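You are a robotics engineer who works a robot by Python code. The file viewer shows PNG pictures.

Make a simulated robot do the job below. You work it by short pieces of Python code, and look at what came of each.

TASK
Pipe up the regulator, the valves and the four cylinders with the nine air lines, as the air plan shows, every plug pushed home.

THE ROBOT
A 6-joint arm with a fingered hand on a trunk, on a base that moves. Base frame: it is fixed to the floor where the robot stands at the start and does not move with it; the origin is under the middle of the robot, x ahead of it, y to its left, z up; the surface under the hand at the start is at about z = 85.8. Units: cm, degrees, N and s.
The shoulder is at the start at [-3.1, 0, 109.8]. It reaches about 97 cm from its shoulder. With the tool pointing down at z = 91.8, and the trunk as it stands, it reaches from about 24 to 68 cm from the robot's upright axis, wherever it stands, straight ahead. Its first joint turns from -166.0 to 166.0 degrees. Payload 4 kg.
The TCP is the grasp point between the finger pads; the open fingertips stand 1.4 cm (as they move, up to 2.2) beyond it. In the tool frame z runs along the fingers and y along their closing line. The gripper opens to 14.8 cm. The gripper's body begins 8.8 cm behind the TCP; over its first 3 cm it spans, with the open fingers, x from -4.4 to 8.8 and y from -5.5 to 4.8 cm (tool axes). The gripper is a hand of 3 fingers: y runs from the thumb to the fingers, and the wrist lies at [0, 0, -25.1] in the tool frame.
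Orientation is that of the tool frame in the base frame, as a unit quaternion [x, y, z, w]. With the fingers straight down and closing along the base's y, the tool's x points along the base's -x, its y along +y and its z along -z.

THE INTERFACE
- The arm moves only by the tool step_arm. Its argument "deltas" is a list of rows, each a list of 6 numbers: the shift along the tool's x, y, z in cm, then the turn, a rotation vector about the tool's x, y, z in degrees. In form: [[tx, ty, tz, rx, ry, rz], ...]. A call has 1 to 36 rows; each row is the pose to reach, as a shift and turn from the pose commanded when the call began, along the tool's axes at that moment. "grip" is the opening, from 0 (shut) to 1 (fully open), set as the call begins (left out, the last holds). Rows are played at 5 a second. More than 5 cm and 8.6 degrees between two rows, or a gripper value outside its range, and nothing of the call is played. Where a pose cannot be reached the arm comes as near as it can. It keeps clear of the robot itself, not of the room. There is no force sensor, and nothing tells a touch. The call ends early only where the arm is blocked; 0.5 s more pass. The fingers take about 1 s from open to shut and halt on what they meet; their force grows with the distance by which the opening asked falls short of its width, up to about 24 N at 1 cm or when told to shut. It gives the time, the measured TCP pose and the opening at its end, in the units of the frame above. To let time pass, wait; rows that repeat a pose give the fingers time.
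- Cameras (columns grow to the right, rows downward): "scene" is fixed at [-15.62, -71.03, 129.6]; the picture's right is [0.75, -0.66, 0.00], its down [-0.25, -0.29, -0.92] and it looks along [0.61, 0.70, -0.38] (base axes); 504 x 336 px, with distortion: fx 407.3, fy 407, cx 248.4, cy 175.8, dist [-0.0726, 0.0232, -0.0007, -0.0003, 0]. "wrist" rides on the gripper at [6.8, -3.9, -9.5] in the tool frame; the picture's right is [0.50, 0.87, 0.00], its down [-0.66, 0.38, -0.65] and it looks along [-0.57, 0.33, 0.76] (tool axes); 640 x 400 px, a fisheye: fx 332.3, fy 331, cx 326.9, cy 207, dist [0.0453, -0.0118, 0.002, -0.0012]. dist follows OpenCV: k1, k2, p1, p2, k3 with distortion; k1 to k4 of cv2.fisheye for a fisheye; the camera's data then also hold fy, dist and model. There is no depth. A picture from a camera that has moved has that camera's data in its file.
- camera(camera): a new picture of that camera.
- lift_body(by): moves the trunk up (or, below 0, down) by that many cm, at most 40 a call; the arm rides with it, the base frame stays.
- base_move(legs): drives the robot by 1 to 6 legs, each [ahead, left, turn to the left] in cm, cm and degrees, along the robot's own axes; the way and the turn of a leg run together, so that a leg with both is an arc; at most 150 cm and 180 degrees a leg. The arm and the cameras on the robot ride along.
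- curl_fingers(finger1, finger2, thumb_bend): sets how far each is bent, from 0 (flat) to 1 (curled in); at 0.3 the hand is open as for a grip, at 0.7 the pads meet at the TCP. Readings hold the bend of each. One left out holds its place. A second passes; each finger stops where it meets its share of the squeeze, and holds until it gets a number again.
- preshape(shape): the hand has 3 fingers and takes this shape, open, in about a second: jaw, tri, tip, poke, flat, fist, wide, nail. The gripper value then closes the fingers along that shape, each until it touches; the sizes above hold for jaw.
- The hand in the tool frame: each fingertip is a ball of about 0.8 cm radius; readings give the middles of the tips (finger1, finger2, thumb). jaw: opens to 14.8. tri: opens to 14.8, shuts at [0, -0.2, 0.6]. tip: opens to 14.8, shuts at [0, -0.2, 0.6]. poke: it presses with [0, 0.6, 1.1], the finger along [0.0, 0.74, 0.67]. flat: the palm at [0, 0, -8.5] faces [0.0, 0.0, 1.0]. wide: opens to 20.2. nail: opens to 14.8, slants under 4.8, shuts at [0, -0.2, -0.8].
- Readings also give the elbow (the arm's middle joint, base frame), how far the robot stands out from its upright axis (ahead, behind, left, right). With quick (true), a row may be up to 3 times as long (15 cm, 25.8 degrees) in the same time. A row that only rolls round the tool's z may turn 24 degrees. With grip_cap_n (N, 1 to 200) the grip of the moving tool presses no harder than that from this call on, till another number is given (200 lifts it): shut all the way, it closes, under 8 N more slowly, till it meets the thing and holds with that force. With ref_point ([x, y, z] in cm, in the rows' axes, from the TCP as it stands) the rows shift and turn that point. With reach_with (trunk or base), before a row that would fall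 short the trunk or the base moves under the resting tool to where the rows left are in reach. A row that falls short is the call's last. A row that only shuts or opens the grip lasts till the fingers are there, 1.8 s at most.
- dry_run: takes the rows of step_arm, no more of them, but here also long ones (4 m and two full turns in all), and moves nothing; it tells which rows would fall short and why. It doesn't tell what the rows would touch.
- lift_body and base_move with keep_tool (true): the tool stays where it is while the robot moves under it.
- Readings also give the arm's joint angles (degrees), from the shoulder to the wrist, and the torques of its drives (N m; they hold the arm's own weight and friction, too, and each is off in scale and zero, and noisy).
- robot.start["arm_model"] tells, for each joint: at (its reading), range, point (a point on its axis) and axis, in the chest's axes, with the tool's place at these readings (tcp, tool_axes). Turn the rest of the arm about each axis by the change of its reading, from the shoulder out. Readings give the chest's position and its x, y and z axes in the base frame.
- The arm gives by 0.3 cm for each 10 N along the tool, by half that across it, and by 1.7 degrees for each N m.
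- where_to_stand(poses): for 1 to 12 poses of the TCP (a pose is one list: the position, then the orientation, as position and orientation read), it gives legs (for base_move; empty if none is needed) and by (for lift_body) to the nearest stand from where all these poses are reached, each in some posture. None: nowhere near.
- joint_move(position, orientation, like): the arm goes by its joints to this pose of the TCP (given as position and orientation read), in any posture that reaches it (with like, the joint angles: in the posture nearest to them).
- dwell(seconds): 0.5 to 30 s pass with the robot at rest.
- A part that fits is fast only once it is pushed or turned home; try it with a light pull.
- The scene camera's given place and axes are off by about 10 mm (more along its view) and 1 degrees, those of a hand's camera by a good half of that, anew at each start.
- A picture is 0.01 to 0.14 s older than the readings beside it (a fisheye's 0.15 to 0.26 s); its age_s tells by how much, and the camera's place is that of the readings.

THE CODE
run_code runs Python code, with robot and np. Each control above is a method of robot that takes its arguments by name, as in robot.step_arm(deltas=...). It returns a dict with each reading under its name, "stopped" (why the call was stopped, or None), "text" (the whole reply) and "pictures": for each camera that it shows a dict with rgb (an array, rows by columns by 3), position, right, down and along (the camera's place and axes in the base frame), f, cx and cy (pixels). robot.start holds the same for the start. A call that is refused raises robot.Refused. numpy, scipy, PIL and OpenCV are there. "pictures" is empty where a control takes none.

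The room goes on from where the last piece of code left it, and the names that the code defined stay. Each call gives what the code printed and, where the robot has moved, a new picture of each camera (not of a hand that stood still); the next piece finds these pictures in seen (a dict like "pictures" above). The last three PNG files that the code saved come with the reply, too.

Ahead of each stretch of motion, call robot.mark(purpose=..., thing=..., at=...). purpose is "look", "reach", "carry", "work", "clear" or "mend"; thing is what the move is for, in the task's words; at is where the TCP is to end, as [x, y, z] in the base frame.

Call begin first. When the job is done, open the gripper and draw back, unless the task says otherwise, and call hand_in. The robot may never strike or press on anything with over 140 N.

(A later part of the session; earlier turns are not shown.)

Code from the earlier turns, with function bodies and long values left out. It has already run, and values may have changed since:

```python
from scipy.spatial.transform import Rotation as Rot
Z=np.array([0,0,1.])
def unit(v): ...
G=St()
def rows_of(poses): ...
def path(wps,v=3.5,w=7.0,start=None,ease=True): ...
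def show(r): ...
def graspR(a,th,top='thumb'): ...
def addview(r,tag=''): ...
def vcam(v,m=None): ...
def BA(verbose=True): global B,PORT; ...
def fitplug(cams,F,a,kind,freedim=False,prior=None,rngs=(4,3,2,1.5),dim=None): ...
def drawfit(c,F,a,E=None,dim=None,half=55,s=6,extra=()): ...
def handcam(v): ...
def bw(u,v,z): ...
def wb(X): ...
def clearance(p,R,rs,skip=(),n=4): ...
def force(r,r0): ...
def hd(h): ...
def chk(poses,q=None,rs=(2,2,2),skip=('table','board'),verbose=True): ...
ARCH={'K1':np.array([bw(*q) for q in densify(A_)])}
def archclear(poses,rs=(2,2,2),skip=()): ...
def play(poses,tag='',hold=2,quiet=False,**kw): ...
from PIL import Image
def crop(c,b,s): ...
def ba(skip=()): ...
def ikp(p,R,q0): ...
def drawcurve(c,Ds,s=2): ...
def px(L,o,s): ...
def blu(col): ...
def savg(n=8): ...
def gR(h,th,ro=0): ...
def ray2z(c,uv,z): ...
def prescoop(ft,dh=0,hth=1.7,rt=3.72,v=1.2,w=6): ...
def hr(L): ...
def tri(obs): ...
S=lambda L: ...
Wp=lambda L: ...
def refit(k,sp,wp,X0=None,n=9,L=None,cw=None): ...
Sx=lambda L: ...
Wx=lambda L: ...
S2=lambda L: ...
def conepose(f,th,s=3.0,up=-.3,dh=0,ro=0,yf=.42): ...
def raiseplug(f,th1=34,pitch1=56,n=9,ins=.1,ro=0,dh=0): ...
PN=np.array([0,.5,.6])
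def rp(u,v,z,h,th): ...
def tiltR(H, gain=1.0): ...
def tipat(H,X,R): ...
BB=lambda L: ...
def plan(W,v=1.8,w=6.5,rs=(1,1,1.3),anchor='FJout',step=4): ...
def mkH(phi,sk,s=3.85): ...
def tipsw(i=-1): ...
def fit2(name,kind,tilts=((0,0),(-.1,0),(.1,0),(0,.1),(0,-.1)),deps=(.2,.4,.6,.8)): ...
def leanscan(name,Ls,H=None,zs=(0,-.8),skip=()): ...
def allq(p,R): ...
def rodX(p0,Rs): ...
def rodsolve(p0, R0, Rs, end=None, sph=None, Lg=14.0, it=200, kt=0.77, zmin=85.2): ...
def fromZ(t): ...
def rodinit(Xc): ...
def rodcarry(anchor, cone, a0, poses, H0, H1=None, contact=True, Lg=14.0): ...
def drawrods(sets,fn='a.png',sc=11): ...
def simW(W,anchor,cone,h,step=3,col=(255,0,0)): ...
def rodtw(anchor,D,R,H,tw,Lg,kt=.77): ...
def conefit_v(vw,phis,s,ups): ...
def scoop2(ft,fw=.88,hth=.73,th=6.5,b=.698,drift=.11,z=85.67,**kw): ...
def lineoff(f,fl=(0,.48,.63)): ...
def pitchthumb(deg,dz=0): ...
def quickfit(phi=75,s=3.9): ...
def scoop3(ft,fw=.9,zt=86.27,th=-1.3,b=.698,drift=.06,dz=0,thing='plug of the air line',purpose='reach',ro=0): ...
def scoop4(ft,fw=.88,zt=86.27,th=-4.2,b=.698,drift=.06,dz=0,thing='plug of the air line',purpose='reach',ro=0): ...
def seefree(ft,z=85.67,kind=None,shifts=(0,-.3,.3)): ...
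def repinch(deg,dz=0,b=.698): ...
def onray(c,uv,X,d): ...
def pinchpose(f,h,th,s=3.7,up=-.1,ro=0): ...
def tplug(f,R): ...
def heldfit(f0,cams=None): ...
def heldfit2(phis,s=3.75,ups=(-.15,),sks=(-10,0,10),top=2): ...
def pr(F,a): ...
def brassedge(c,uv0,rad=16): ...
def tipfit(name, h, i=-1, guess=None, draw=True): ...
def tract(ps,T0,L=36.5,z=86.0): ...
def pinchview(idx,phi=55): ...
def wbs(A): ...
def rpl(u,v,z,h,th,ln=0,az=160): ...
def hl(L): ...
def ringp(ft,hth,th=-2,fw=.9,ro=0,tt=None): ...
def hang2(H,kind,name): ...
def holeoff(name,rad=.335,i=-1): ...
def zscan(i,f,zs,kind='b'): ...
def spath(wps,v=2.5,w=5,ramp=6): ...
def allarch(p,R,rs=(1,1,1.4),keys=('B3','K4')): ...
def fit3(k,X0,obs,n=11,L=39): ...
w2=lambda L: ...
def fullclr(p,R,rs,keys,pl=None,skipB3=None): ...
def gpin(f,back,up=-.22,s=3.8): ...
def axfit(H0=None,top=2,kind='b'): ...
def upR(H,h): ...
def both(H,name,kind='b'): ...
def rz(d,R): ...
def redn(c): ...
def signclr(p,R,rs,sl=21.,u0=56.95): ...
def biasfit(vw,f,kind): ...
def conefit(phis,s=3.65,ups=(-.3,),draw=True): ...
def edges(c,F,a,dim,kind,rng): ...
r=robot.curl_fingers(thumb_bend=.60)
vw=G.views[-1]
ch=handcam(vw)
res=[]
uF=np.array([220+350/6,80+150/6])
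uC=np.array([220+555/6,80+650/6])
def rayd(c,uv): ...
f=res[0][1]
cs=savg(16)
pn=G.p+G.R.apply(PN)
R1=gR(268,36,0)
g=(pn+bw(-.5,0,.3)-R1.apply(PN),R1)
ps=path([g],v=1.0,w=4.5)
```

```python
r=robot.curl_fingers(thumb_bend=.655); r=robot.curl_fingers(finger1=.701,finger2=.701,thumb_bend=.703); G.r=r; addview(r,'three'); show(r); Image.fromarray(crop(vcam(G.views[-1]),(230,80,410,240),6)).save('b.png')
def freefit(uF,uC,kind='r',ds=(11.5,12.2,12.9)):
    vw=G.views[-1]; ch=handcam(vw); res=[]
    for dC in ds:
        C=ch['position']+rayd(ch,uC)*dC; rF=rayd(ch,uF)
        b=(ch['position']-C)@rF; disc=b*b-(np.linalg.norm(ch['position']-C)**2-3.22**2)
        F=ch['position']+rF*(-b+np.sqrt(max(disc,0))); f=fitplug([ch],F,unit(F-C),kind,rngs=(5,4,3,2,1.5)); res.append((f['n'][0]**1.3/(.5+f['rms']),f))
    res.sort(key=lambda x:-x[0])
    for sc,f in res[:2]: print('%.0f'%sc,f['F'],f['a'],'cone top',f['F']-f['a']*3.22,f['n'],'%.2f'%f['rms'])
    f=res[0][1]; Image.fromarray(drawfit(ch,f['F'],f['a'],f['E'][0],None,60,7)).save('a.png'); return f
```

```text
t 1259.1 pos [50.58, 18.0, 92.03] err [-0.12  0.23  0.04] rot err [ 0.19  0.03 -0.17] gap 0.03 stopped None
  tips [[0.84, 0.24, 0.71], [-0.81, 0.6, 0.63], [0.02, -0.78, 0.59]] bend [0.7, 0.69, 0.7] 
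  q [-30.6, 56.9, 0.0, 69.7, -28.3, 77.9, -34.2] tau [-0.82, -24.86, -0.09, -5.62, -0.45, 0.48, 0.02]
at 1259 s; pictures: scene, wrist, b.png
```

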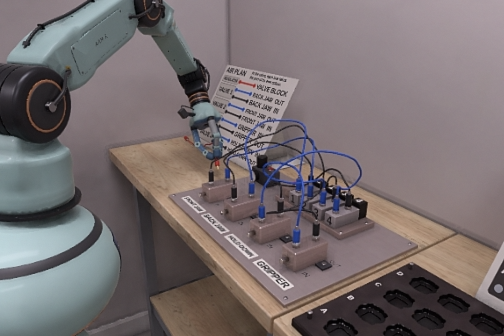

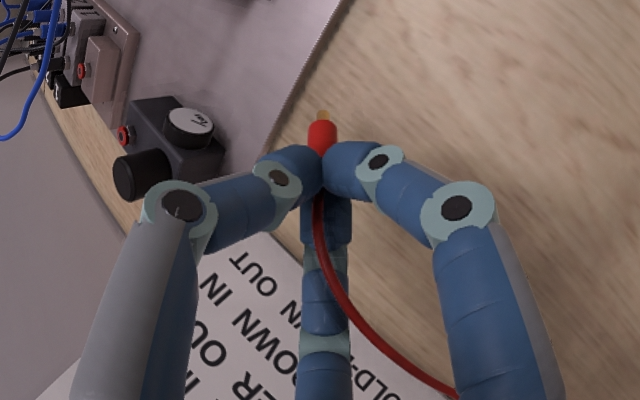

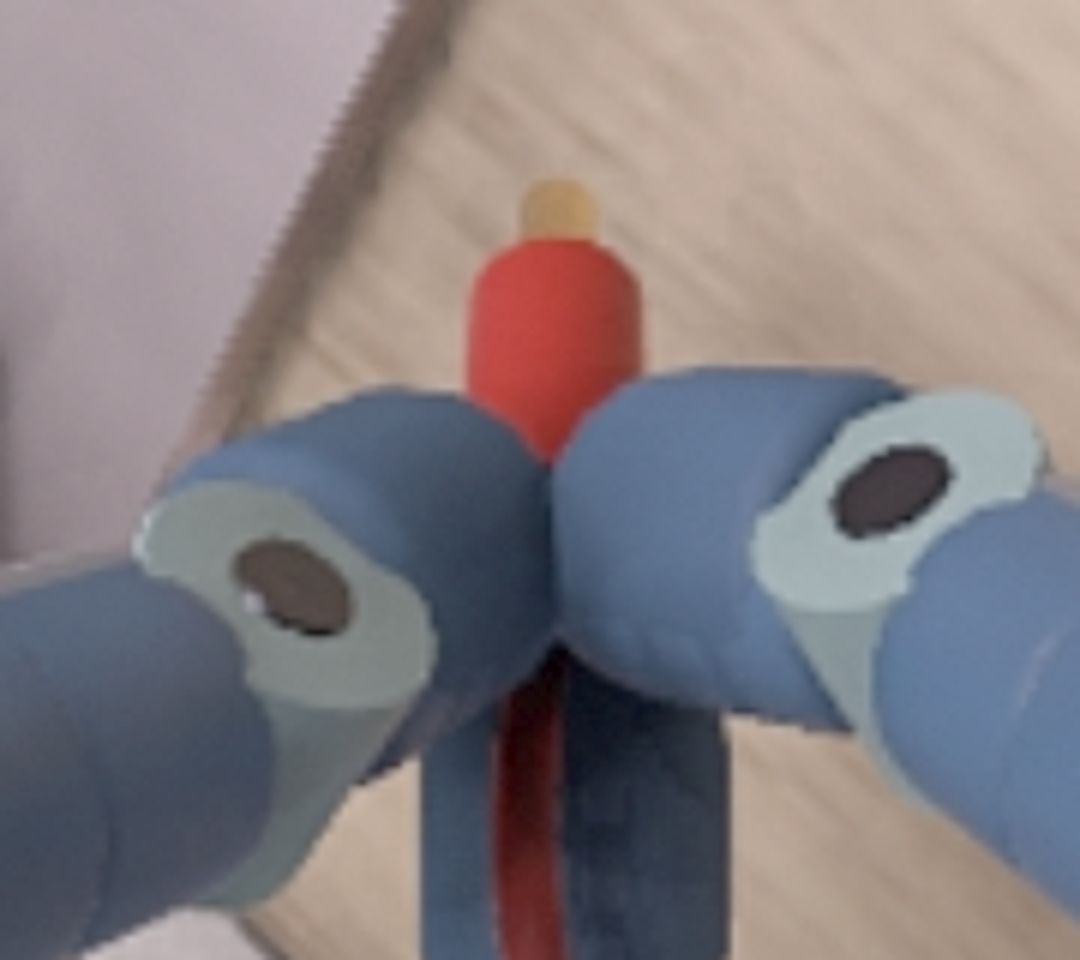

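```python
Hv=axfit(kind='r')
tags=[v['tag'] for v in G.views]; i1=len(tags)-1-tags[::-1].index('left v3b'); i2=len(tags)-1-tags[::-1].index('left HDin')
c1=vcam(G.views[i1]); c2=vcam(G.views[i2]); cs=savg(8)
SP=dict(K1=[(448,590),(440,510),(410,470),(382,432),(400,400),(450,355),(520,325),(600,302),(660,295),(740,305),(820,332),(900,372),(960,425),(985,480),(988,530)],
K2=[(290,480),(293,440),(330,410),(400,375),(480,325),(560,290),(650,255),(730,235),(800,200),(870,180),(920,195),(970,265),(1020,335),(1060,410),(1075,490),(1075,560)],
B1=[(572,560),(555,470),(533,380),(528,310),(560,230),(620,180),(690,147),(780,140),(870,148),(930,175),(950,230),(940,320),(922,420),(908,520)],
B2=[(402,470),(402,425),(430,400),(520,380),(620,350),(740,322),(820,290),(900,268),(960,265),(995,290),(1005,350),(998,450),(990,560)])
W1=dict(K1=[(335,200),(240,275),(170,345),(130,400),(105,460),(110,520),(150,563),(340,650),(420,655),(475,630)],K2=[(462,150),(380,195),(270,265),(200,315),(130,370),(60,440),(22,505),(40,560),(100,580),(143,600)],
B1=[(390,300),(360,325),(190,412),(100,455),(30,500),(5,550),(20,630),(80,690),(128,705),(340,668),(400,615),(440,540)],B2=[(220,348),(130,345),(60,362),(35,385),(60,420),(110,475),(160,522)])
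W2=dict(K1=[(1060,65),(1110,85),(1190,68),(1278,38),(1110,465),(1150,487),(1220,470),(1278,438)],K2=[(1128,568),(1200,572),(1278,578)],B1=[(1105,182),(1140,203),(1210,210),(1278,225),(1095,420),(1140,480),(1220,565),(1278,605)],B2=[(1128,570),(1180,582),(1240,560),(1278,525)])
for k,(a_,b_) in dict(K1=('BJin','v1k'),K2=('FJin','v2k'),B1=('BJout','v1b'),B2=('FJout','v2b')).items():
    X0=ARCH[k].copy(); X0[0]=PORT[a_]+Z*3.22; X0[-1]=PORT[b_]+Z*3.22
    if k in('K2','B2'): s_=np.sin(np.linspace(0,np.pi,len(X0))); X0=X0+np.outer(s_,bw(-2,0,3))
    fit3(k,X0,[(cs,px(SP[k],(170,100),7)),(c1,px(W1[k],(0,0),2)),(c2,px(W2[k],(0,0),2))],n=11,L=39)
Ds=[ARCH[k] for k in SP]
Image.fromarray(np.vstack([drawcurve(c1,Ds,2),drawcurve(c2,Ds,2)])).save('b.png'); Image.fromarray(drawcurve(cs,Ds,6)[660:1300,1150:2100]).save('c.png')
```

```text
[ 0.57 -0.36  3.71] [ 0.16 -0.09  0.98] [29] 0.41 world a [-0.19 -0.64 -0.74] tip [46.1  22.87 88.31]
[ 0.57 -0.36  3.7 ] [ 0.16 -0.09  0.98] [29] 0.42 world a [-0.19 -0.64 -0.74] tip [46.1  22.87 88.32]
rms 0.72 length 38.5
K1 [(37.9, -0.3, 94.0), (38.3, 0.5, 96.4), (38.5, 2.4, 97.1), (38.9, 4.9, 97.0), (39.8, 7.1, 97.0), (41.5, 8.8, 97.4), (43.7, 9.5, 97.9), (46.0, 9.2, 98.5), (48.1, 8.5, 99.0), (50.4, 7.9, 99.3), (52.5, 6.8, 99.4), (53.9, 5.0, 99.4), (55.1, 2.8, 99.0), (56.0, 0.8, 98.5), (56.6, -1.5, 97.8), (56.9, -3.3, 96.5), (56.9, -4.2, 94.0)]
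rms 0.45 length 39.3
K2 [(38.0, 10.8, 94.0), (38.5, 9.7, 96.2), (39.9, 8.7, 97.6), (42.0, 7.7, 98.7), (44.0, 6.9, 99.7), (46.1, 6.1, 100.9), (48.1, 5.2, 101.6), (50.3, 4.1, 102.3), (52.2, 3.1, 103.0), (54.4, 2.2, 104.2), (56.2, 0.9, 104.6), (57.0, -0.8, 103.3), (57.3, -2.9, 101.6), (57.4, -4.8, 100.4), (57.4, -6.7, 98.6), (57.3, -7.8, 96.5), (56.9, -8.4, 94.1)]
rms 0.43 length 38.9
B1 [(42.6, -0.3, 94.0), (42.5, -0.0, 96.4), (42.6, 1.3, 98.3), (42.9, 2.8, 100.3), (43.7, 3.4, 102.4), (45.4, 3.9, 104.2), (47.5, 4.5, 104.8), (50.0, 4.9, 105.4), (52.2, 4.7, 105.9), (54.1, 3.5, 105.6), (55.9, 1.4, 105.3), (56.8, -0.7, 104.9), (56.4, -2.0, 103.1), (55.4, -2.8, 100.9), (54.6, -3.5, 98.6), (53.9, -4.0, 96.6), (53.3, -4.2, 94.1)]
rms 0.43 length 39.0
B2 [(42.6, 10.8, 94.0), (44.4, 13.0, 94.8), (46.2, 12.6, 95.4), (48.1, 11.0, 95.9), (50.0, 9.8, 96.6), (52.3, 8.9, 97.3), (54.3, 7.9, 97.9), (56.1, 6.4, 98.7), (57.1, 4.6, 99.8), (57.7, 2.6, 100.8), (58.1, 0.2, 101.6), (58.0, -2.1, 101.8), (57.0, -4.4, 101.4), (55.7, -6.0, 100.4), (54.4, -7.4, 98.7), (53.6, -8.1, 96.6), (53.3, -8.4, 94.1)]
at 1259 s; pictures: a.png, b.png, c.png
```

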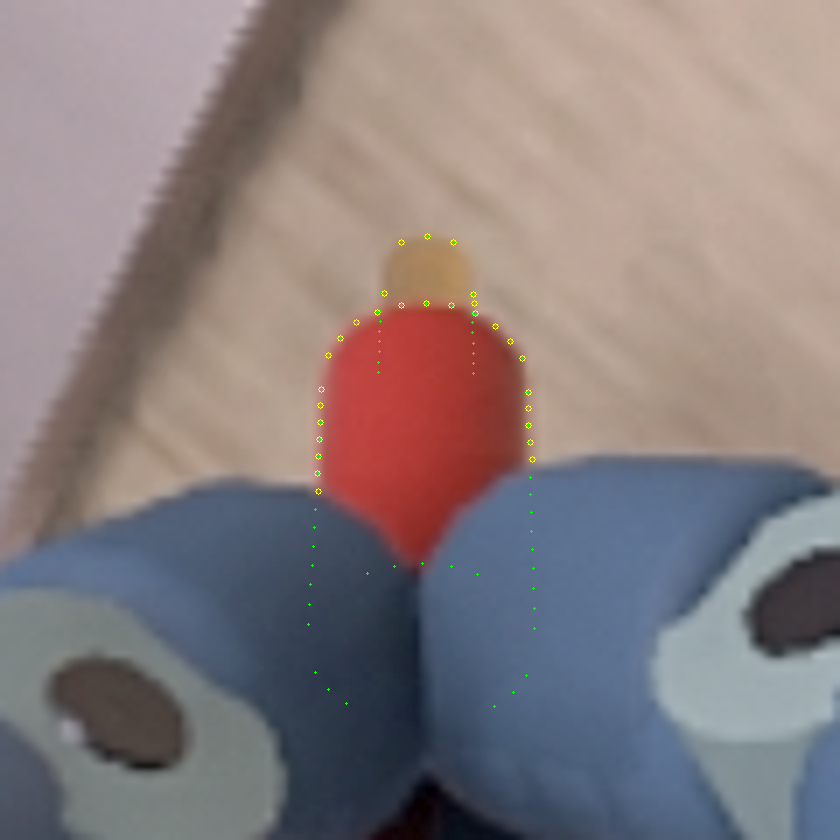

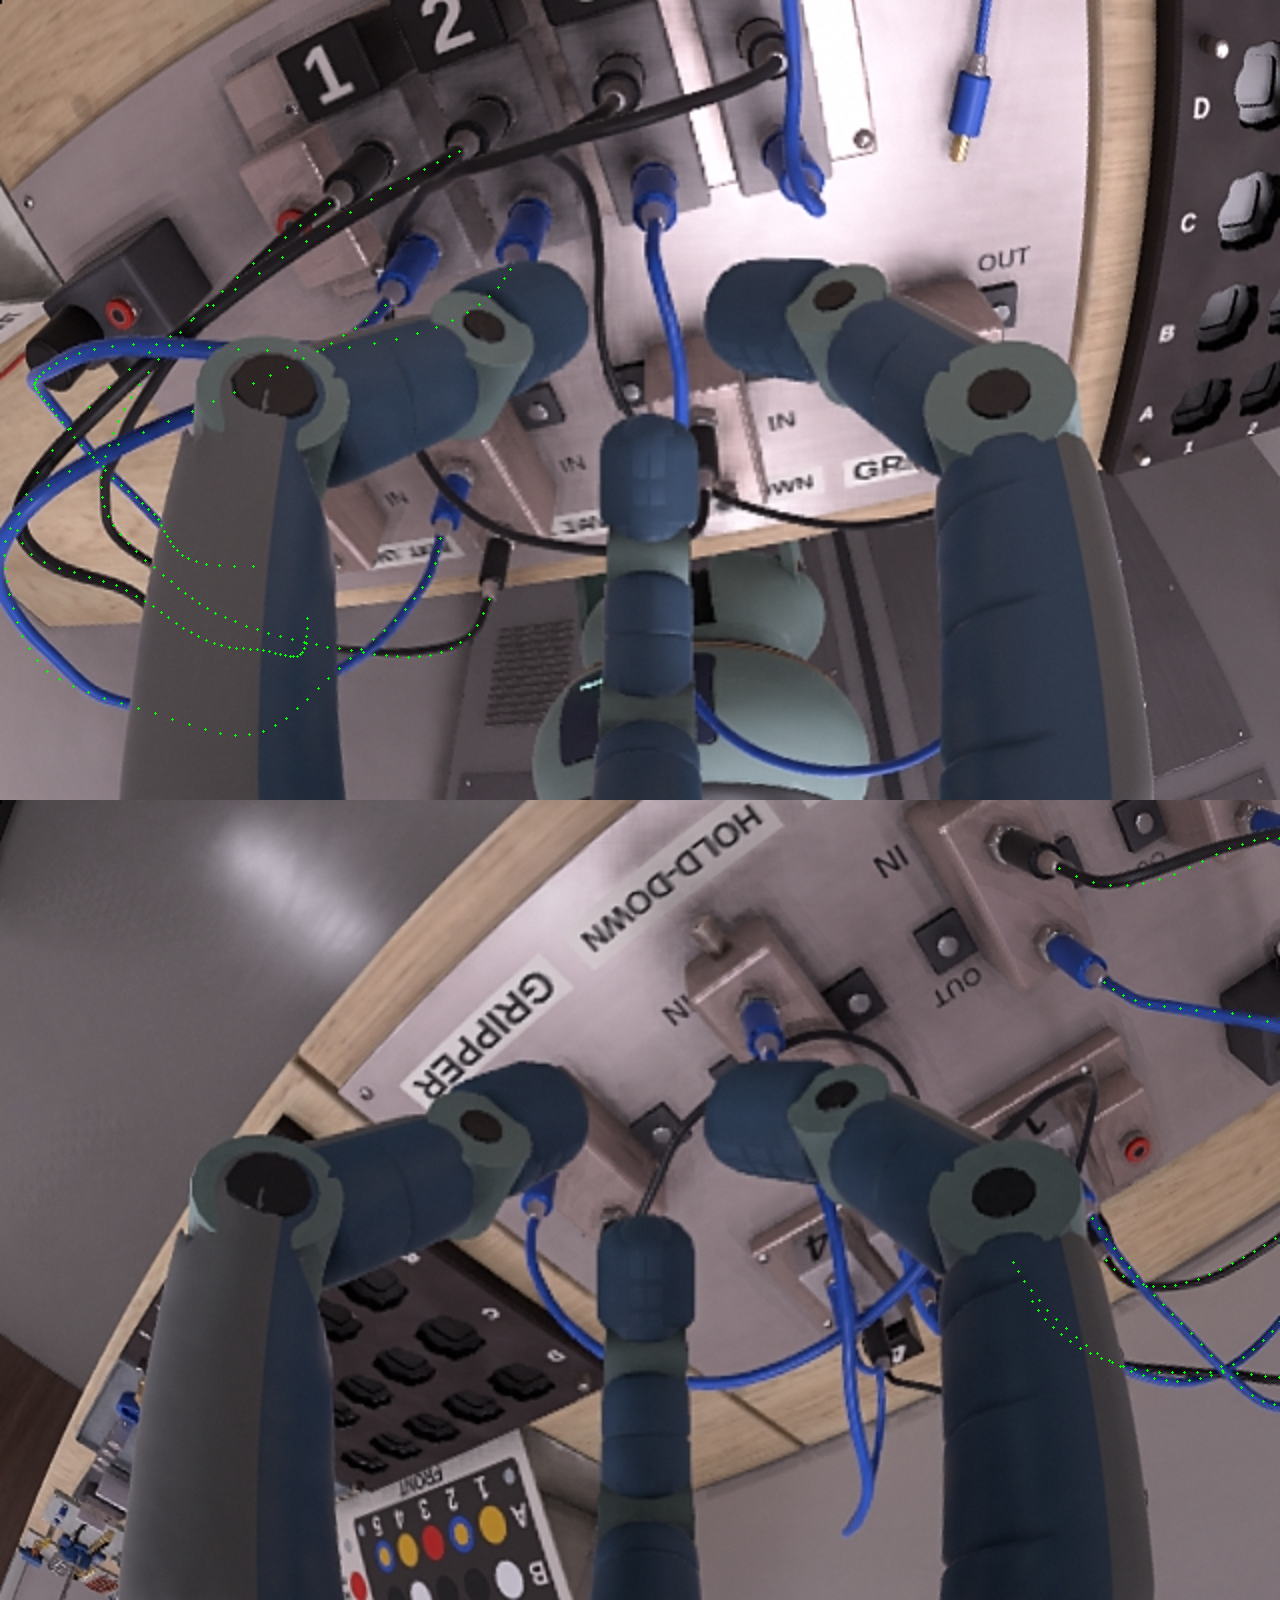

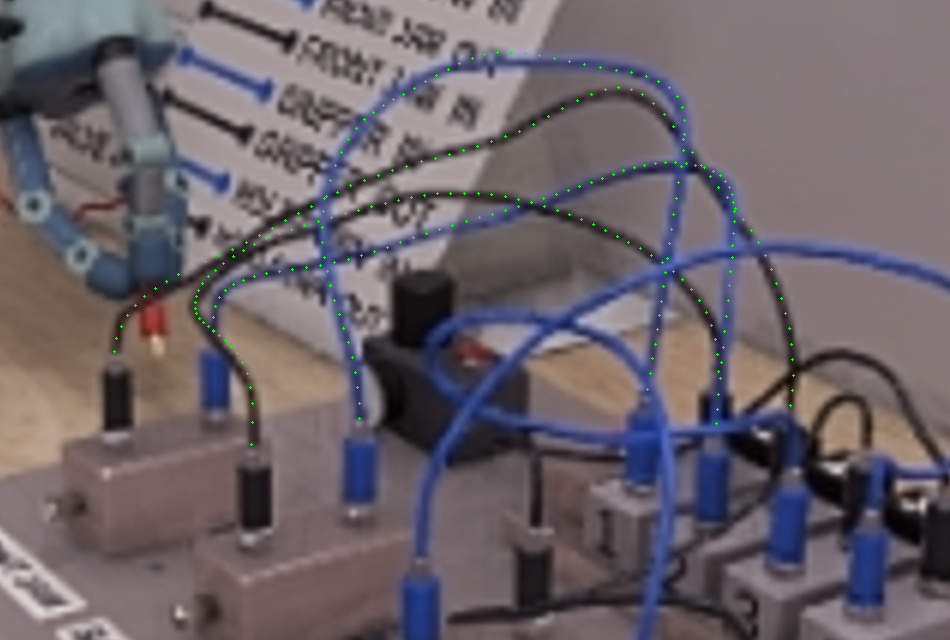

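```python
P=PORT['vb']; H=Hv; keys=('K1','K2','B1','B2','K4')
def chuckR(h,ln,az=None): return Rot.from_rotvec(np.cross(Z,hd(h-60 if az is None else az))*np.radians(ln))*graspR(hd(h),0)
q0=np.array(G.r['joint angles'])
for h in (85,95,105,115,125,135,145,155):
  for ln in (0,10):
    R=chuckR(h,ln); pc=lambda z:P+Z*(z-.6)-R.apply([0,0,.6])
    q=ikp(pc(5.5),R,np.array([10,40,0,90,0,50,178-h-10.]))
    print(h,ln,clearance(pc(2.95),R,(2.15,)*3,skip=('c_vb',),n=2),clearance(pc(2.1),R,(1.4,)*3,skip=('c_vb',),n=1),np.round(q[:7]),'cam',[k for k in fullclr(pc(2.1),R,(1.4,)*3,keys)[0] if 'cam' in k])
R=upR(H,130); print(wb(R.apply(Z)))
```

```text
85 0 [(1.23, 'f1.2', 'P_v1k'), (1.43, 'f2.1', 'P_v1b')] [(1.2, 'f1.1', 'P_v1k')] [ 9. 39.  0. 89.  1. 48. 95.] cam []
85 10 [(1.32, 'f1.2', 'P_v1k'), (1.65, 'f2.1', 'P_v1b')] [(1.35, 'f1.1', 'P_v1k')] [ 8. 45.  0. 78. -4. 62. 99.] cam []
95 0 [(0.86, 'f2.1', 'P_v1b'), (1.81, 'f1.2', 'P_v1k')] [(0.95, 'f2.1', 'P_v1b')] [ 9. 39.  0. 89.  1. 48. 85.] cam []
95 10 [(1.13, 'f2.1', 'P_v1b'), (1.85, 'f1.2', 'sol1')] [(1.3, 'f2.1', 'P_v1b')] [ 7. 44.  0. 79. -6. 61. 91.] cam []
105 0 [(0.33, 'f2.1', 'P_v1b'), (2.01, 'f2.2', 'c_v1b')] [(0.47, 'f2.1', 'P_v1b')] [ 9. 39.  0. 89.  1. 48. 75.] cam []
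105 10 [(0.69, 'f2.1', 'P_v1b'), (2.13, 'f1.2', 'sol1')] [(0.94, 'f2.1', 'P_v1b')] [ 6. 44.  0. 81. -7. 59. 82.] cam []
115 0 [(-0.09, 'f2.1', 'P_v1b'), (1.8, 'f2.2', 'P_v1k')] [(0.1, 'f2.1', 'P_v1b')] [ 9. 39.  0. 89.  1. 48. 65.] cam []
115 10 [(0.35, 'f2.1', 'P_v1b'), (1.86, 'f2.2', 'P_v1k')] [(0.68, 'f2.1', 'P_v1b')] [ 6. 43.  0. 82. -9. 57. 74.] cam []
125 0 [(-0.27, 'f2.1', 'P_v1b'), (1.28, 'f2.2', 'P_v1k')] [(-0.03, 'f2.1', 'P_v1b')] [ 9. 39.  0. 89.  1. 48. 55.] cam []
125 10 [(0.23, 'f2.1', 'P_v1b'), (1.4, 'f2.2', 'P_v1k')] [(0.59, 'f2.1', 'P_v1b')] [  5.  42.   0.  84. -10.  55.  65.] cam []
135 0 [(0.1, 'f2.1', 'P_v1b'), (0.72, 'f2.2', 'P_v1k')] [(0.25, 'f2.1', 'P_v1b')] [ 9. 39.  0. 89.  1. 48. 45.] cam []
135 10 [(0.47, 'f2.1', 'P_v1b'), (0.95, 'f2.1', 'P_v1k')] [(0.71, 'f2.1', 'P_v1b')] [  5.  41.   0.  86. -11.  53.  57.] cam []
145 0 [(0.16, 'f2.1', 'P_v1k'), (0.7, 'f2.1', 'P_v1b')] [(0.21, 'f2.1', 'P_v1k')] [ 9. 39.  0. 89.  1. 48. 35.] cam []
145 10 [(0.41, 'f2.1', 'P_v1k'), (0.92, 'f2.1', 'P_v1b')] [(0.48, 'f2.1', 'P_v1k')] [  5.  40.   0.  88. -12.  50.  48.] cam []
155 0 [(-0.46, 'f2.1', 'P_v1k'), (1.27, 'f2.2', 'P_v1b')] [(-0.2, 'f2.1', 'P_v1k')] [ 9. 39.  0. 89.  1. 48. 25.] cam []
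155 10 [(0.01, 'f2.1', 'P_v1k'), (1.47, 'f2.1', 'P_v1b')] [(0.26, 'f2.1', 'P_v1k')] [  5.  39.   0.  90. -13.  48.  39.] cam []
[-0.07 -0.18 -0.98]
at 1259 s; pictures: none, as the robot has not moved
```

```python
tipT=H['F']+H['a']*1.2
R1=upR(H,138); pE=P+Z*2.1-R1.apply(tipT)
wp=[(bw(44.5,27,99),gR(266,28,0)),(bw(38,29,112),gR(258,12,0)),(bw(36.5,29,120),gR(245,3,0)),(bw(44,22,120),gR(215,0,0)),(bw(56,12,114.5),gR(175,0,0)),(bw(63.2,6.0,106.5),chuckR(145,2)),(bw(63.3,5.2,99.5),chuckR(138,5))]
ps=spath(wp,v=2.2,w=5,ramp=5); Q=chk(ps,rs=(1,1,1),skip=('table','board','sign'))
for j,(p,R) in list(enumerate(ps))[::2]:
    tip=p+R.apply(tipT); dpl=min(np.linalg.norm(ARCH[k]-tip,axis=1).min() for k in keys)
    print(wb(p),np.round(Q[j,:7]),'tip-arch %.1f'%dpl,archclear([(p,R)],rs=(1,1,1),skip=('B3','B4'))[0][:3],signclr(p,R,(1,1,1),26))
print(robot.dry_run(deltas=rows_of(ps[::2]))['text'][:200])
```

```text
rows 43 end q [ 3. 49.  0. 63. -5. 66. 51.] min margin [132.  62.  99.  56. 136.  37. 121.] min q6 66 max step 4 err 0.02 clear ((7.15, 'wrist', 'wall'), 42)
[46.99 25.96 92.16] [-31.  56.   0.  70. -28.  78. -34.] tip-arch 11.7 (9.9, 'th.1', 'B2') (8.17, 'f2.0')
[46.42 26.22 93.89] [-31.  53.   0.  73. -27.  77. -34.] tip-arch 11.2 (10.0, 'th.1', 'B2') (9.47, 'f2.0')
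[45.25 26.71 97.13] [-31.  48.   0.  77. -24.  76. -35.] tip-arch 11.0 (11.0, 'th.1', 'B2') (12.01, 'f2.0')
[ 43.59  27.34 100.95] [-31.  41.   0.  81. -21.  74. -35.] tip-arch 12.2 (13.2, 'th.1', 'B2') (15.23, 'f2.0')
[ 41.45  28.1  104.72] [-32.  34.   0.  85. -17.  74. -34.] tip-arch 14.7 (16.2, 'th.2', 'B2') (18.85, 'f2.0')
[ 39.34  28.75 108.52] [-32.  28.   0.  89. -13.  73. -33.] tip-arch 17.9 (19.5, 'th.2', 'B2') (22.47, 'f2.0')
[ 37.84  29.   112.64] [-32.  22.   0.  91.  -9.  74. -32.] tip-arch 21.2 (22.9, 'th.1', 'K1') (25.66, 'f2.0')
[ 37.03  29.01 116.77] [-31.  17.   0.  90.  -7.  76. -29.] tip-arch 24.4 (25.9, 'th.2', 'K1') (28.21, 'f2.0')
[ 36.51  28.99 120.  ] [-30.  13.   0.  90.  -3.  76. -23.] tip-arch 26.8 (28.4, 'th.2', 'K1') (30.16, 'f2.0')
[ 37.99  27.58 120.  ] [-28.  13.   0.  90.  -3.  75. -16.] tip-arch 25.8 (27.2, 'th.1', 'B1') (28.87, 'f2.0')
[ 41.01  24.74 120.  ] [-22.  13.   0.  89.  -2.  74. -12.] tip-arch 23.3 (23.9, 'f2.1', 'B1') (26.32, 'f2.0')
[ 43.98  22.01 120.  ] [-18.  15.   0.  87.  -1.  74.  -8.] tip-arch 21.0 (21.0, 'f2.1', 'B1') (23.86, 'f2.1')
[ 46.88  19.51 119.49] [-13.  17.   0.  84.  -1.  75.  -2.] tip-arch 18.1 (18.3, 'f2.1', 'B1') (21.42, 'f2.1')
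[ 50.01  16.92 118.18] [-9. 21.  0. 81. -1. 74.  4.] tip-arch 14.8 (15.3, 'f2.2', 'B1') (18.98, 'f2.1')
[ 53.12  14.37 116.41] [-6. 25.  0. 77. -0. 74. 10.] tip-arch 11.8 (12.3, 'f2.2', 'B1') (15.71, 'f1.1')
[ 55.87  12.11 114.59] [-3. 29.  0. 73. -0. 74. 17.] tip-arch 9.6 (10.1, 'f2.2', 'B1') (12.99, 'f1.1')
[ 58.81   9.79 112.52] [-0. 34.  0. 68. -1. 74. 24.] tip-arch 8.5 (8.6, 'f2.2', 'B1') (10.73, 'f1.0')
[ 61.62   7.61 109.97] [ 2. 40.  0. 62. -1. 74. 32.] tip-arch 7.8 (7.5, 'th.1', 'B1') (10.21, 'f1.0')
[ 63.15   6.13 106.99] [ 3. 44.  0. 60. -2. 73. 40.] tip-arch 6.8 (6.3, 'f2.1', 'B1') (7.66, 'cam')
[ 63.29   5.41 102.97] [ 3. 46.  0. 62. -3. 69. 46.] tip-arch 6.6 (4.4, 'f2.1', 'B2') (5.94, 'cam')
[ 63.31   5.22 100.42] [ 3. 48.  0. 63. -5. 67. 49.] tip-arch 7.7 (3.6, 'f2.1', 'B2') (5.11, 'cam')
[63.3  5.2 99.5] [ 3. 49.  0. 63. -5. 66. 51.] tip-arch 8.2 (3.4, 'f2.1', 'B2') (4.84, 'cam')
every row is in reach
fingertips at the last pose, as now bent (base frame): [[64.1, -5.1, 98.8], [62.9, -6.2, 99.0], [62.7, -4.6, 98.9]]
at 1259 s; pictures: scene, wrist
```

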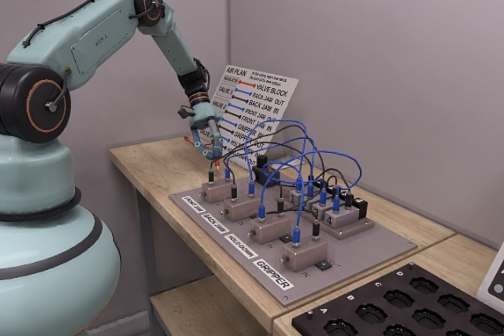

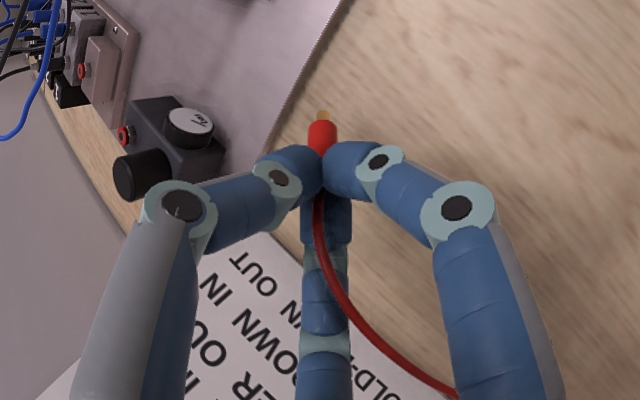

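```python
ps=spath(wp[:3],v=2.2,w=5,ramp=4)
robot.mark(purpose='carry',thing='red air line, lifted clear of the sign',at=ps[-1][0].tolist())
play(ps,tag='high',hold=2); Hv=axfit(kind='r')
cs=savg(8); Image.fromarray(crop(cs,(130,20,330,220),6)).save('b.png')
```

```text
t 1263.4 pos [41.03, 22.55, 120.12] err [0.22 0.01 0.12] rot err [-0.18  0.2   0.11] gap 0.03 stopped None
  tips [[0.84, 0.24, 0.71], [-0.85, 0.58, 0.63], [0.06, -0.93, 0.61]] bend [0.7, 0.69, 0.7] 
  q [-30.5, 13.3, 0.0, 89.6, -3.6, 76.5, -24.1] tau [-0.26, -14.92, -0.25, -7.47, -0.06, 0.06, 0.03]
[ 0.66 -0.44  3.56] [ 0.22 -0.12  0.97] [23] 0.33 world a [-0.27 -0.07 -0.96] tip [ 35.43  28.69 115.34]
[ 0.66 -0.44  3.56] [ 0.22 -0.12  0.97] [23] 0.34 world a [-0.27 -0.06 -0.96] tip [ 35.42  28.69 115.34]
at 1264 s; pictures: scene, wrist, a.png, b.png
```

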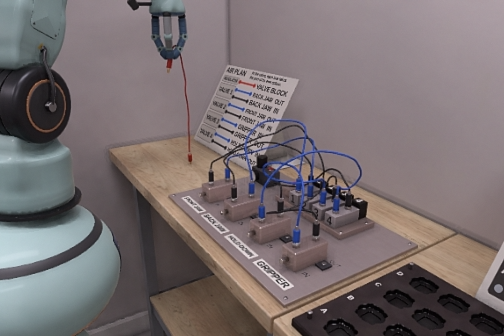

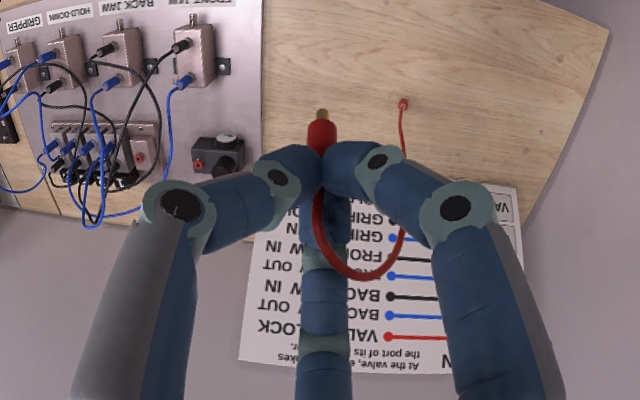

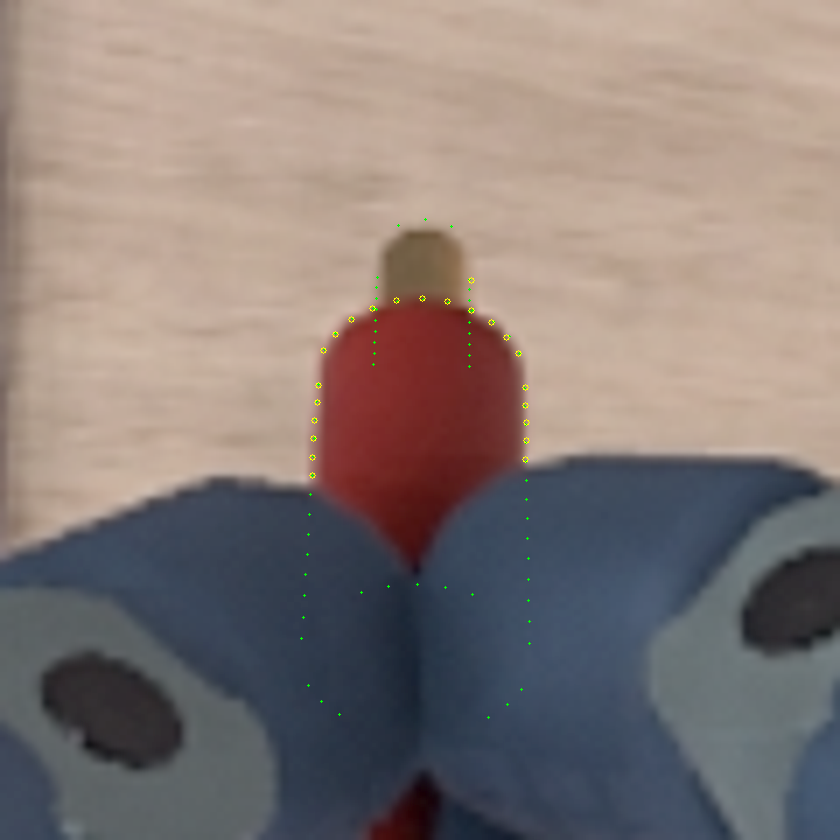

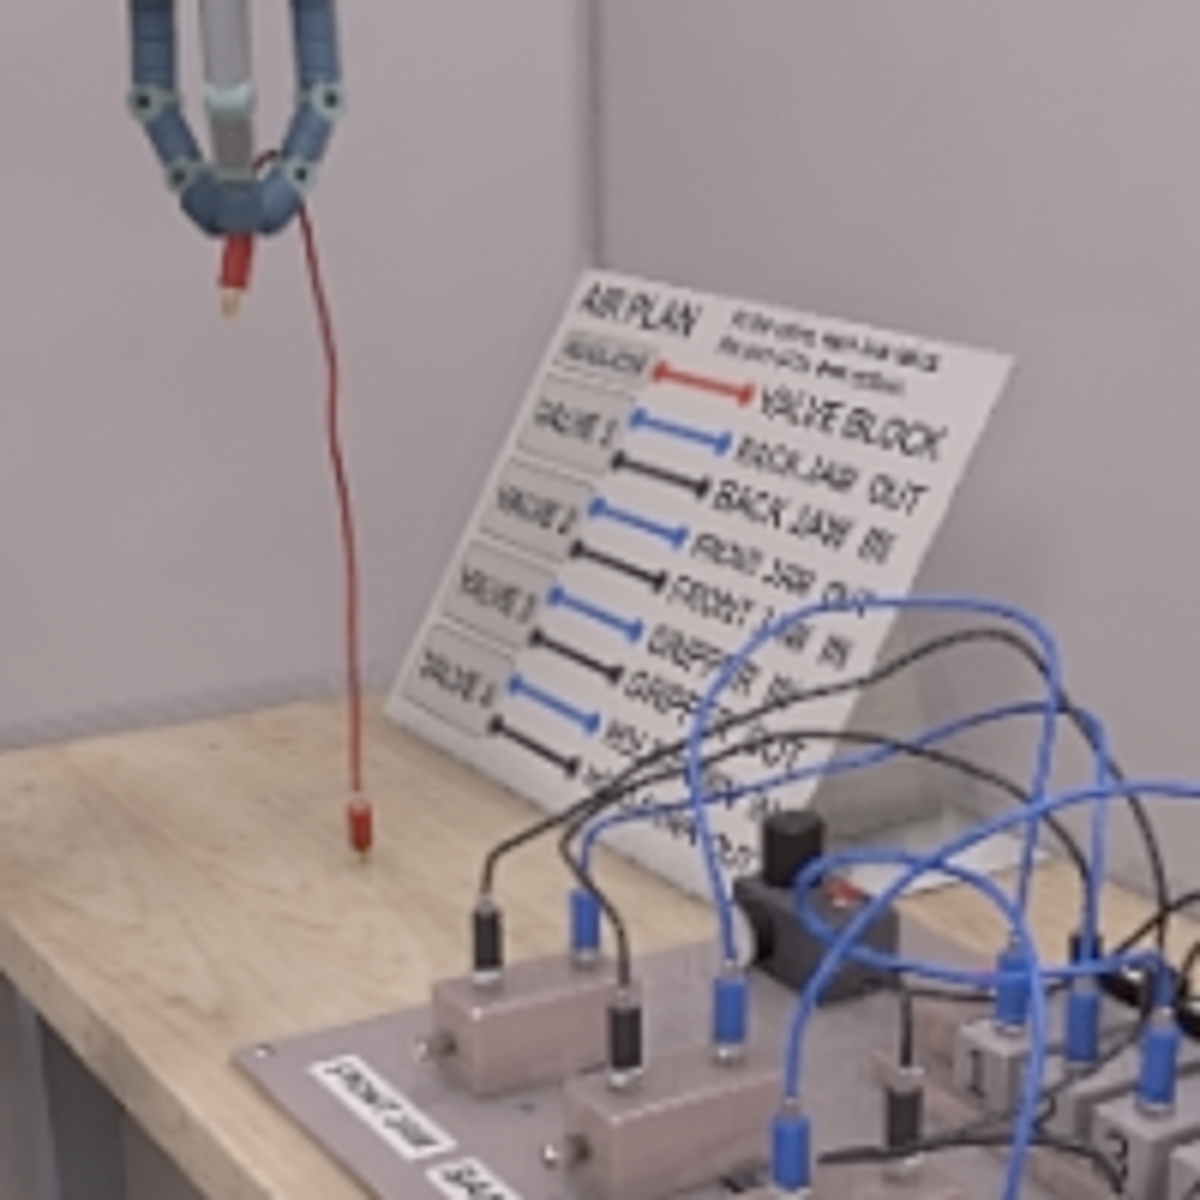

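```python
wp2=[(bw(44,23,111.5),gR(218,0,0)),(bw(54,14.5,106.5),gR(180,0,0)),(bw(61.3,8.3,103),chuckR(148,3)),(bw(62.6,5.4,98.8),chuckR(138,6))]
ps=spath(wp2,v=2.2,w=5.5,ramp=4); Q=chk(ps,rs=(1,1,1),skip=('table','board','sign'))
print([min(np.linalg.norm(ARCH[k]-(p+R.apply(tipT)),axis=1).min().round(1) for k in keys) for p,R in ps]); print(archclear(ps,rs=(1,1,1),skip=('B3','B4'))[:2],min(signclr(p,R,(1,1,1),26) for p,R in ps))
assert archclear(ps,rs=(1,1,1),skip=('B3','B4'))[0][0]>1
robot.mark(purpose='carry',thing='red air line to the valve block',at=ps[-1][0].tolist())
play(ps,tag='behind',hold=2); ba(); Hv=axfit(kind='r')
cs=savg(8); Image.fromarray(crop(cs,(190,90,390,240),7)).save('b.png'); Image.fromarray(G.views[-1]['w']['rgb']).resize((1280,800),Image.LANCZOS).save('c.png')
```

```text
rows 26 end q [ 2. 48.  0. 65. -6. 64. 52.] min margin [134.  70.  99.  52. 158.  39. 120.] min q6 60 max step 5 err 0.02 clear ((7.42, 'th.1', 'knob'), 25)
[np.float64(26.7), np.float64(25.9), np.float64(24.9), np.float64(23.2), np.float64(21.4), np.float64(19.4), np.float64(17.5), np.float64(15.8), np.float64(14.4), np.float64(13.0), np.float64(11.7), np.float64(10.8), np.float64(10.1), np.float64(9.2), np.float64(8.1), np.float64(7.2), np.float64(6.5), np.float64(6.0), np.float64(5.7), np.float64(5.7), np.float64(5.8), np.float64(6.0), np.float64(6.7), np.float64(7.4), np.float64(8.0), np.float64(8.1)]
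[(2.7, 'f2.1', 'B2', 25), (3.8, 'f2.0', 'K2', 25)] (4.62, 'cam')
t 1269.7 pos [62.51, -4.96, 98.87] err [-0.12  0.11  0.07] rot err [-0.18  0.04  0.02] gap 0.03 stopped None
  tips [[0.84, 0.24, 0.71], [-0.71, 0.47, 0.56], [0.06, -0.93, 0.61]] bend [0.69, 0.69, 0.7] 
  q [2.2, 48.1, 0.0, 65.2, -6.3, 64.6, 52.1] tau [0.06, -25.32, -0.06, -6.84, -0.18, -0.06, 0.02]
[ 0.66 -0.42  3.68] [ 0.2  -0.1   0.97] [30] 0.35 world a [ 0.03  0.11 -0.99] tip [62.6   6.01 93.92]
[ 0.65 -0.41  3.7 ] [ 0.19 -0.1   0.98] [30] 0.35 world a [ 0.03  0.11 -0.99] tip [62.59  6.   93.9 ]
at 1270 s; pictures: scene, wrist, a.png, b.png, c.png
```

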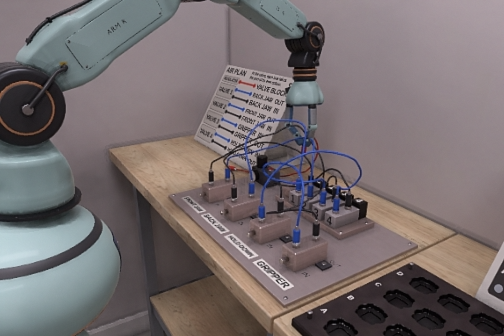

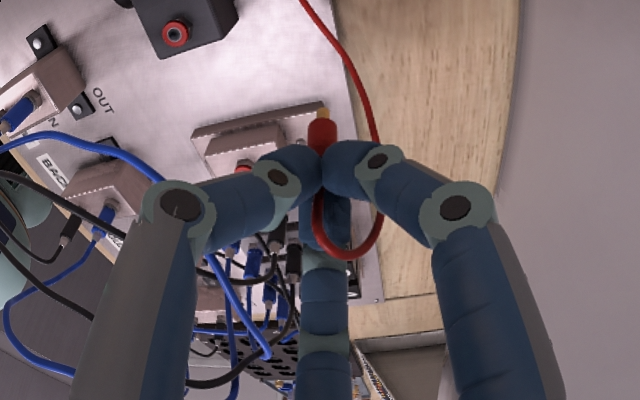

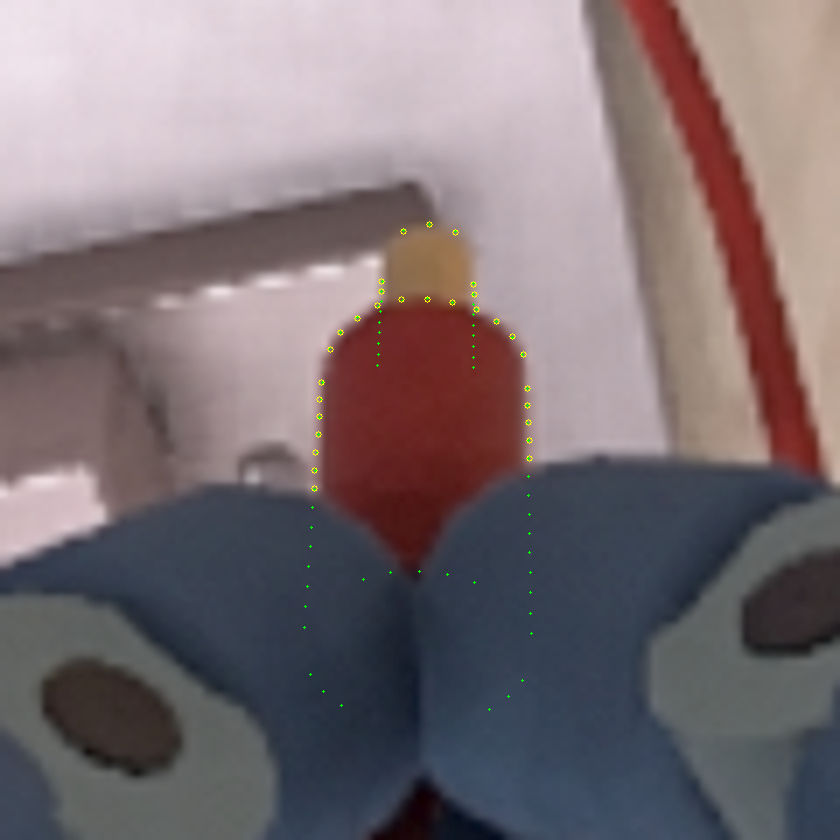

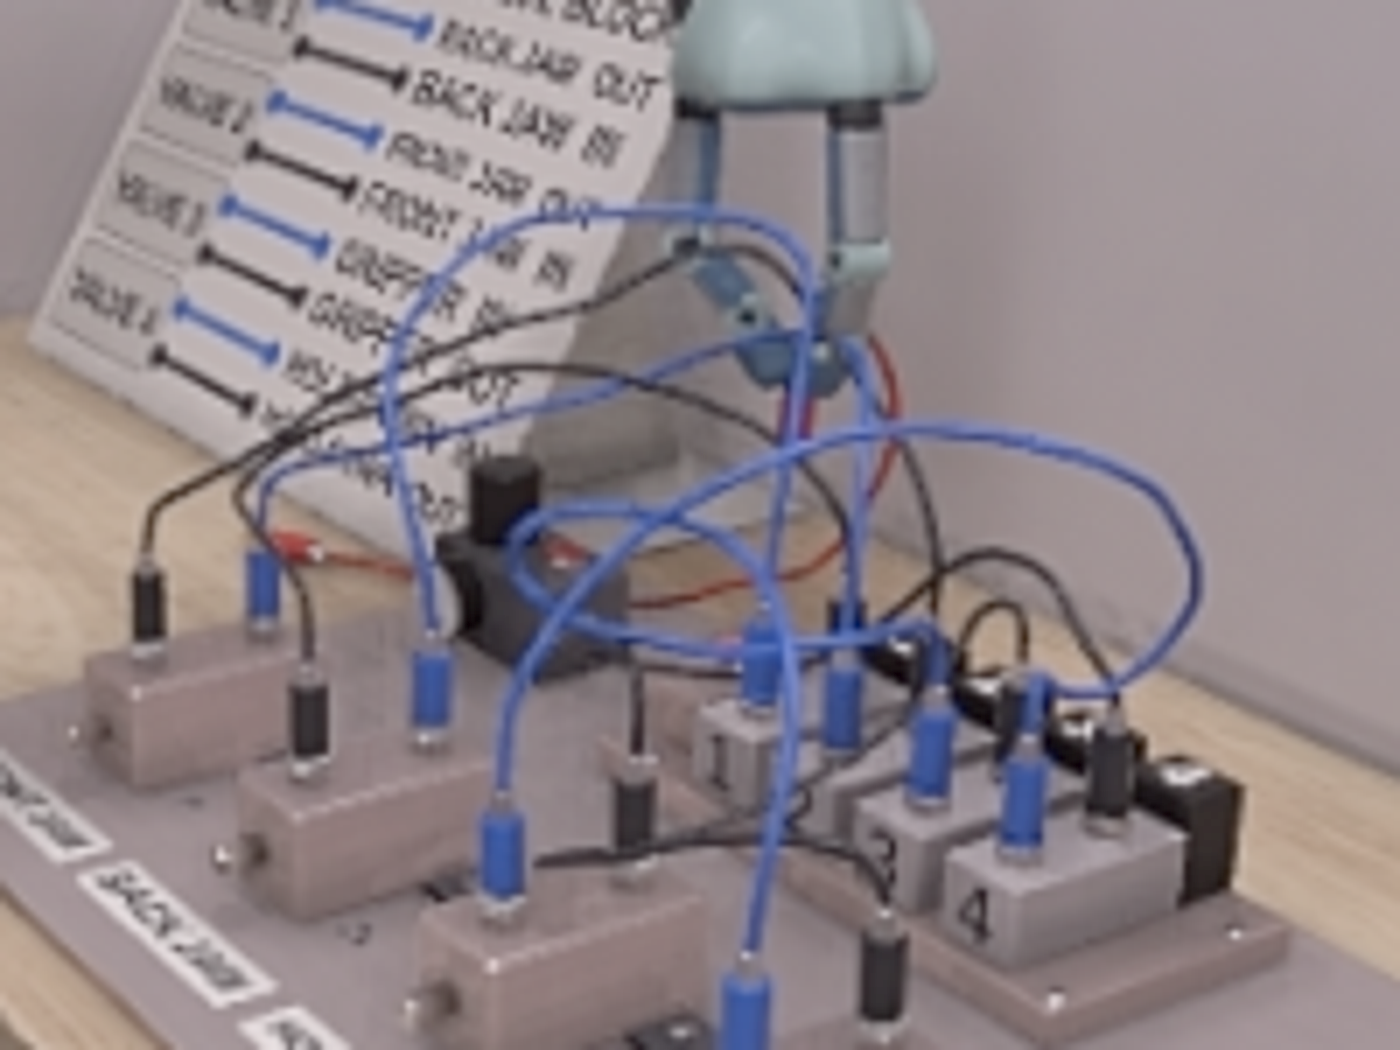

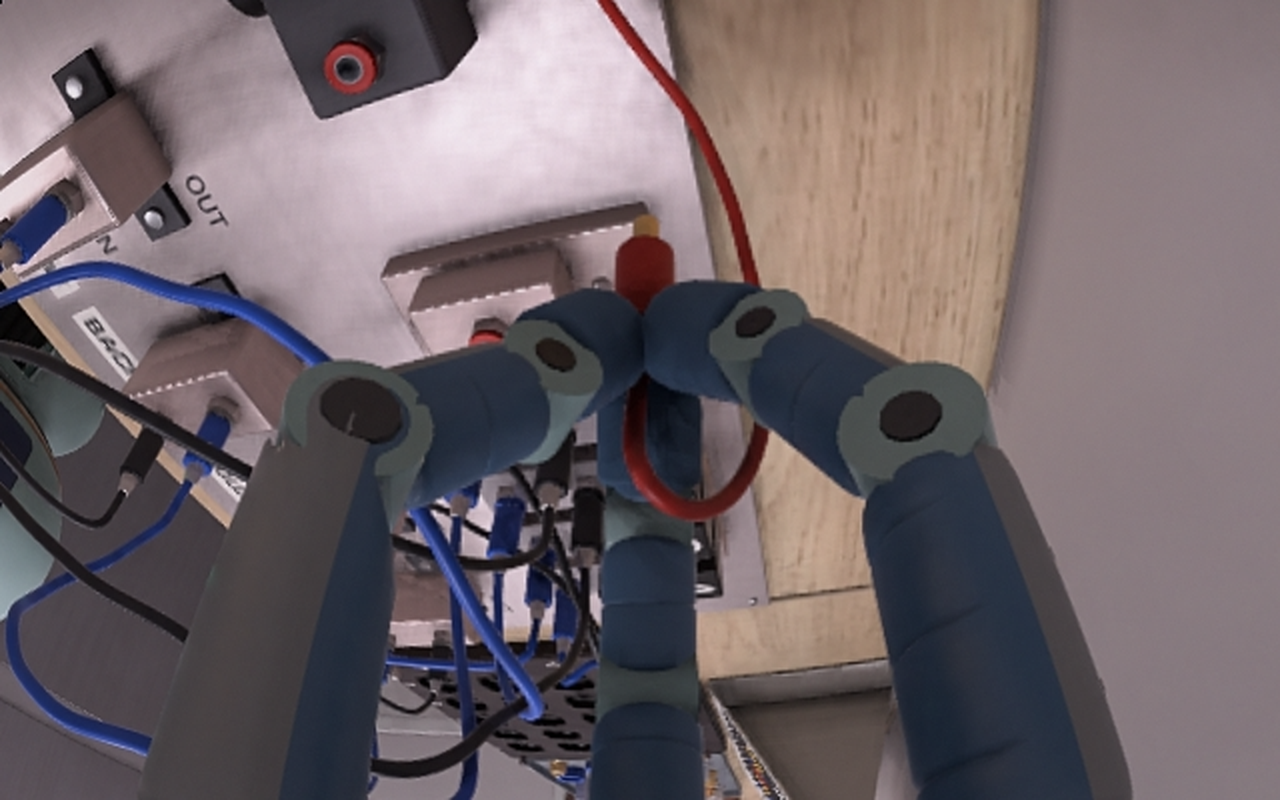

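```python
H=Hv; R1=upR(H,138); rfree=G.r
g=tipat(H,P+Z*1.9,R1); gm=tipat(H,P+bw(3.0,2.9,2.3),R1)
ps=path([gm,g],v=.9,w=3); chk(ps,rs=(1,1,1),skip=('table','board','sign'))
robot.mark(purpose='carry',thing='red air line to the valve block',at=g[0].tolist())
play(ps,tag='over vb',hold=2); print(force(G.r,rfree)); ba(); Hv=axfit(kind='r')
cs=savg(8); Image.fromarray(crop(cs,(190,90,390,240),7)).save('b.png'); Image.fromarray(G.views[-1]['w']['rgb']).resize((1280,800),Image.LANCZOS).save('c.png')
```

```text
rows 11 end q [  4.  41.   0.  84. -14.  56.  56.] min margin [160.  70.  99.  63. 150.  51. 115.] min q6 56 max step 2 err 0.01 clear ((3.19, 'f2.2', 'P_v1k'), 10)
t 1272.5 pos [55.18, -8.83, 97.17] err [0.03 0.27 0.06] rot err [-0.17  0.33 -0.13] gap 0.03 stopped None
  tips [[0.84, 0.24, 0.71], [-0.71, 0.47, 0.56], [0.06, -0.93, 0.61]] bend [0.69, 0.69, 0.7] 
  q [3.7, 40.8, 0.0, 83.9, -14.2, 56.6, 56.4] tau [1.06, -22.93, -0.02, -5.89, -0.26, 0.06, 0.0]
[0.47 1.4  3.51]
[ 0.69 -0.42  3.63] [ 0.19 -0.11  0.98] [31] 0.45 world a [-0.01 -0.   -1.  ] tip [55.8   0.35 92.18]
[ 0.7  -0.42  3.61] [ 0.19 -0.11  0.97] [31] 0.47 world a [-0.01  0.   -1.  ] tip [55.8   0.36 92.19]
at 1273 s; pictures: scene, wrist, a.png, b.png, c.png
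```

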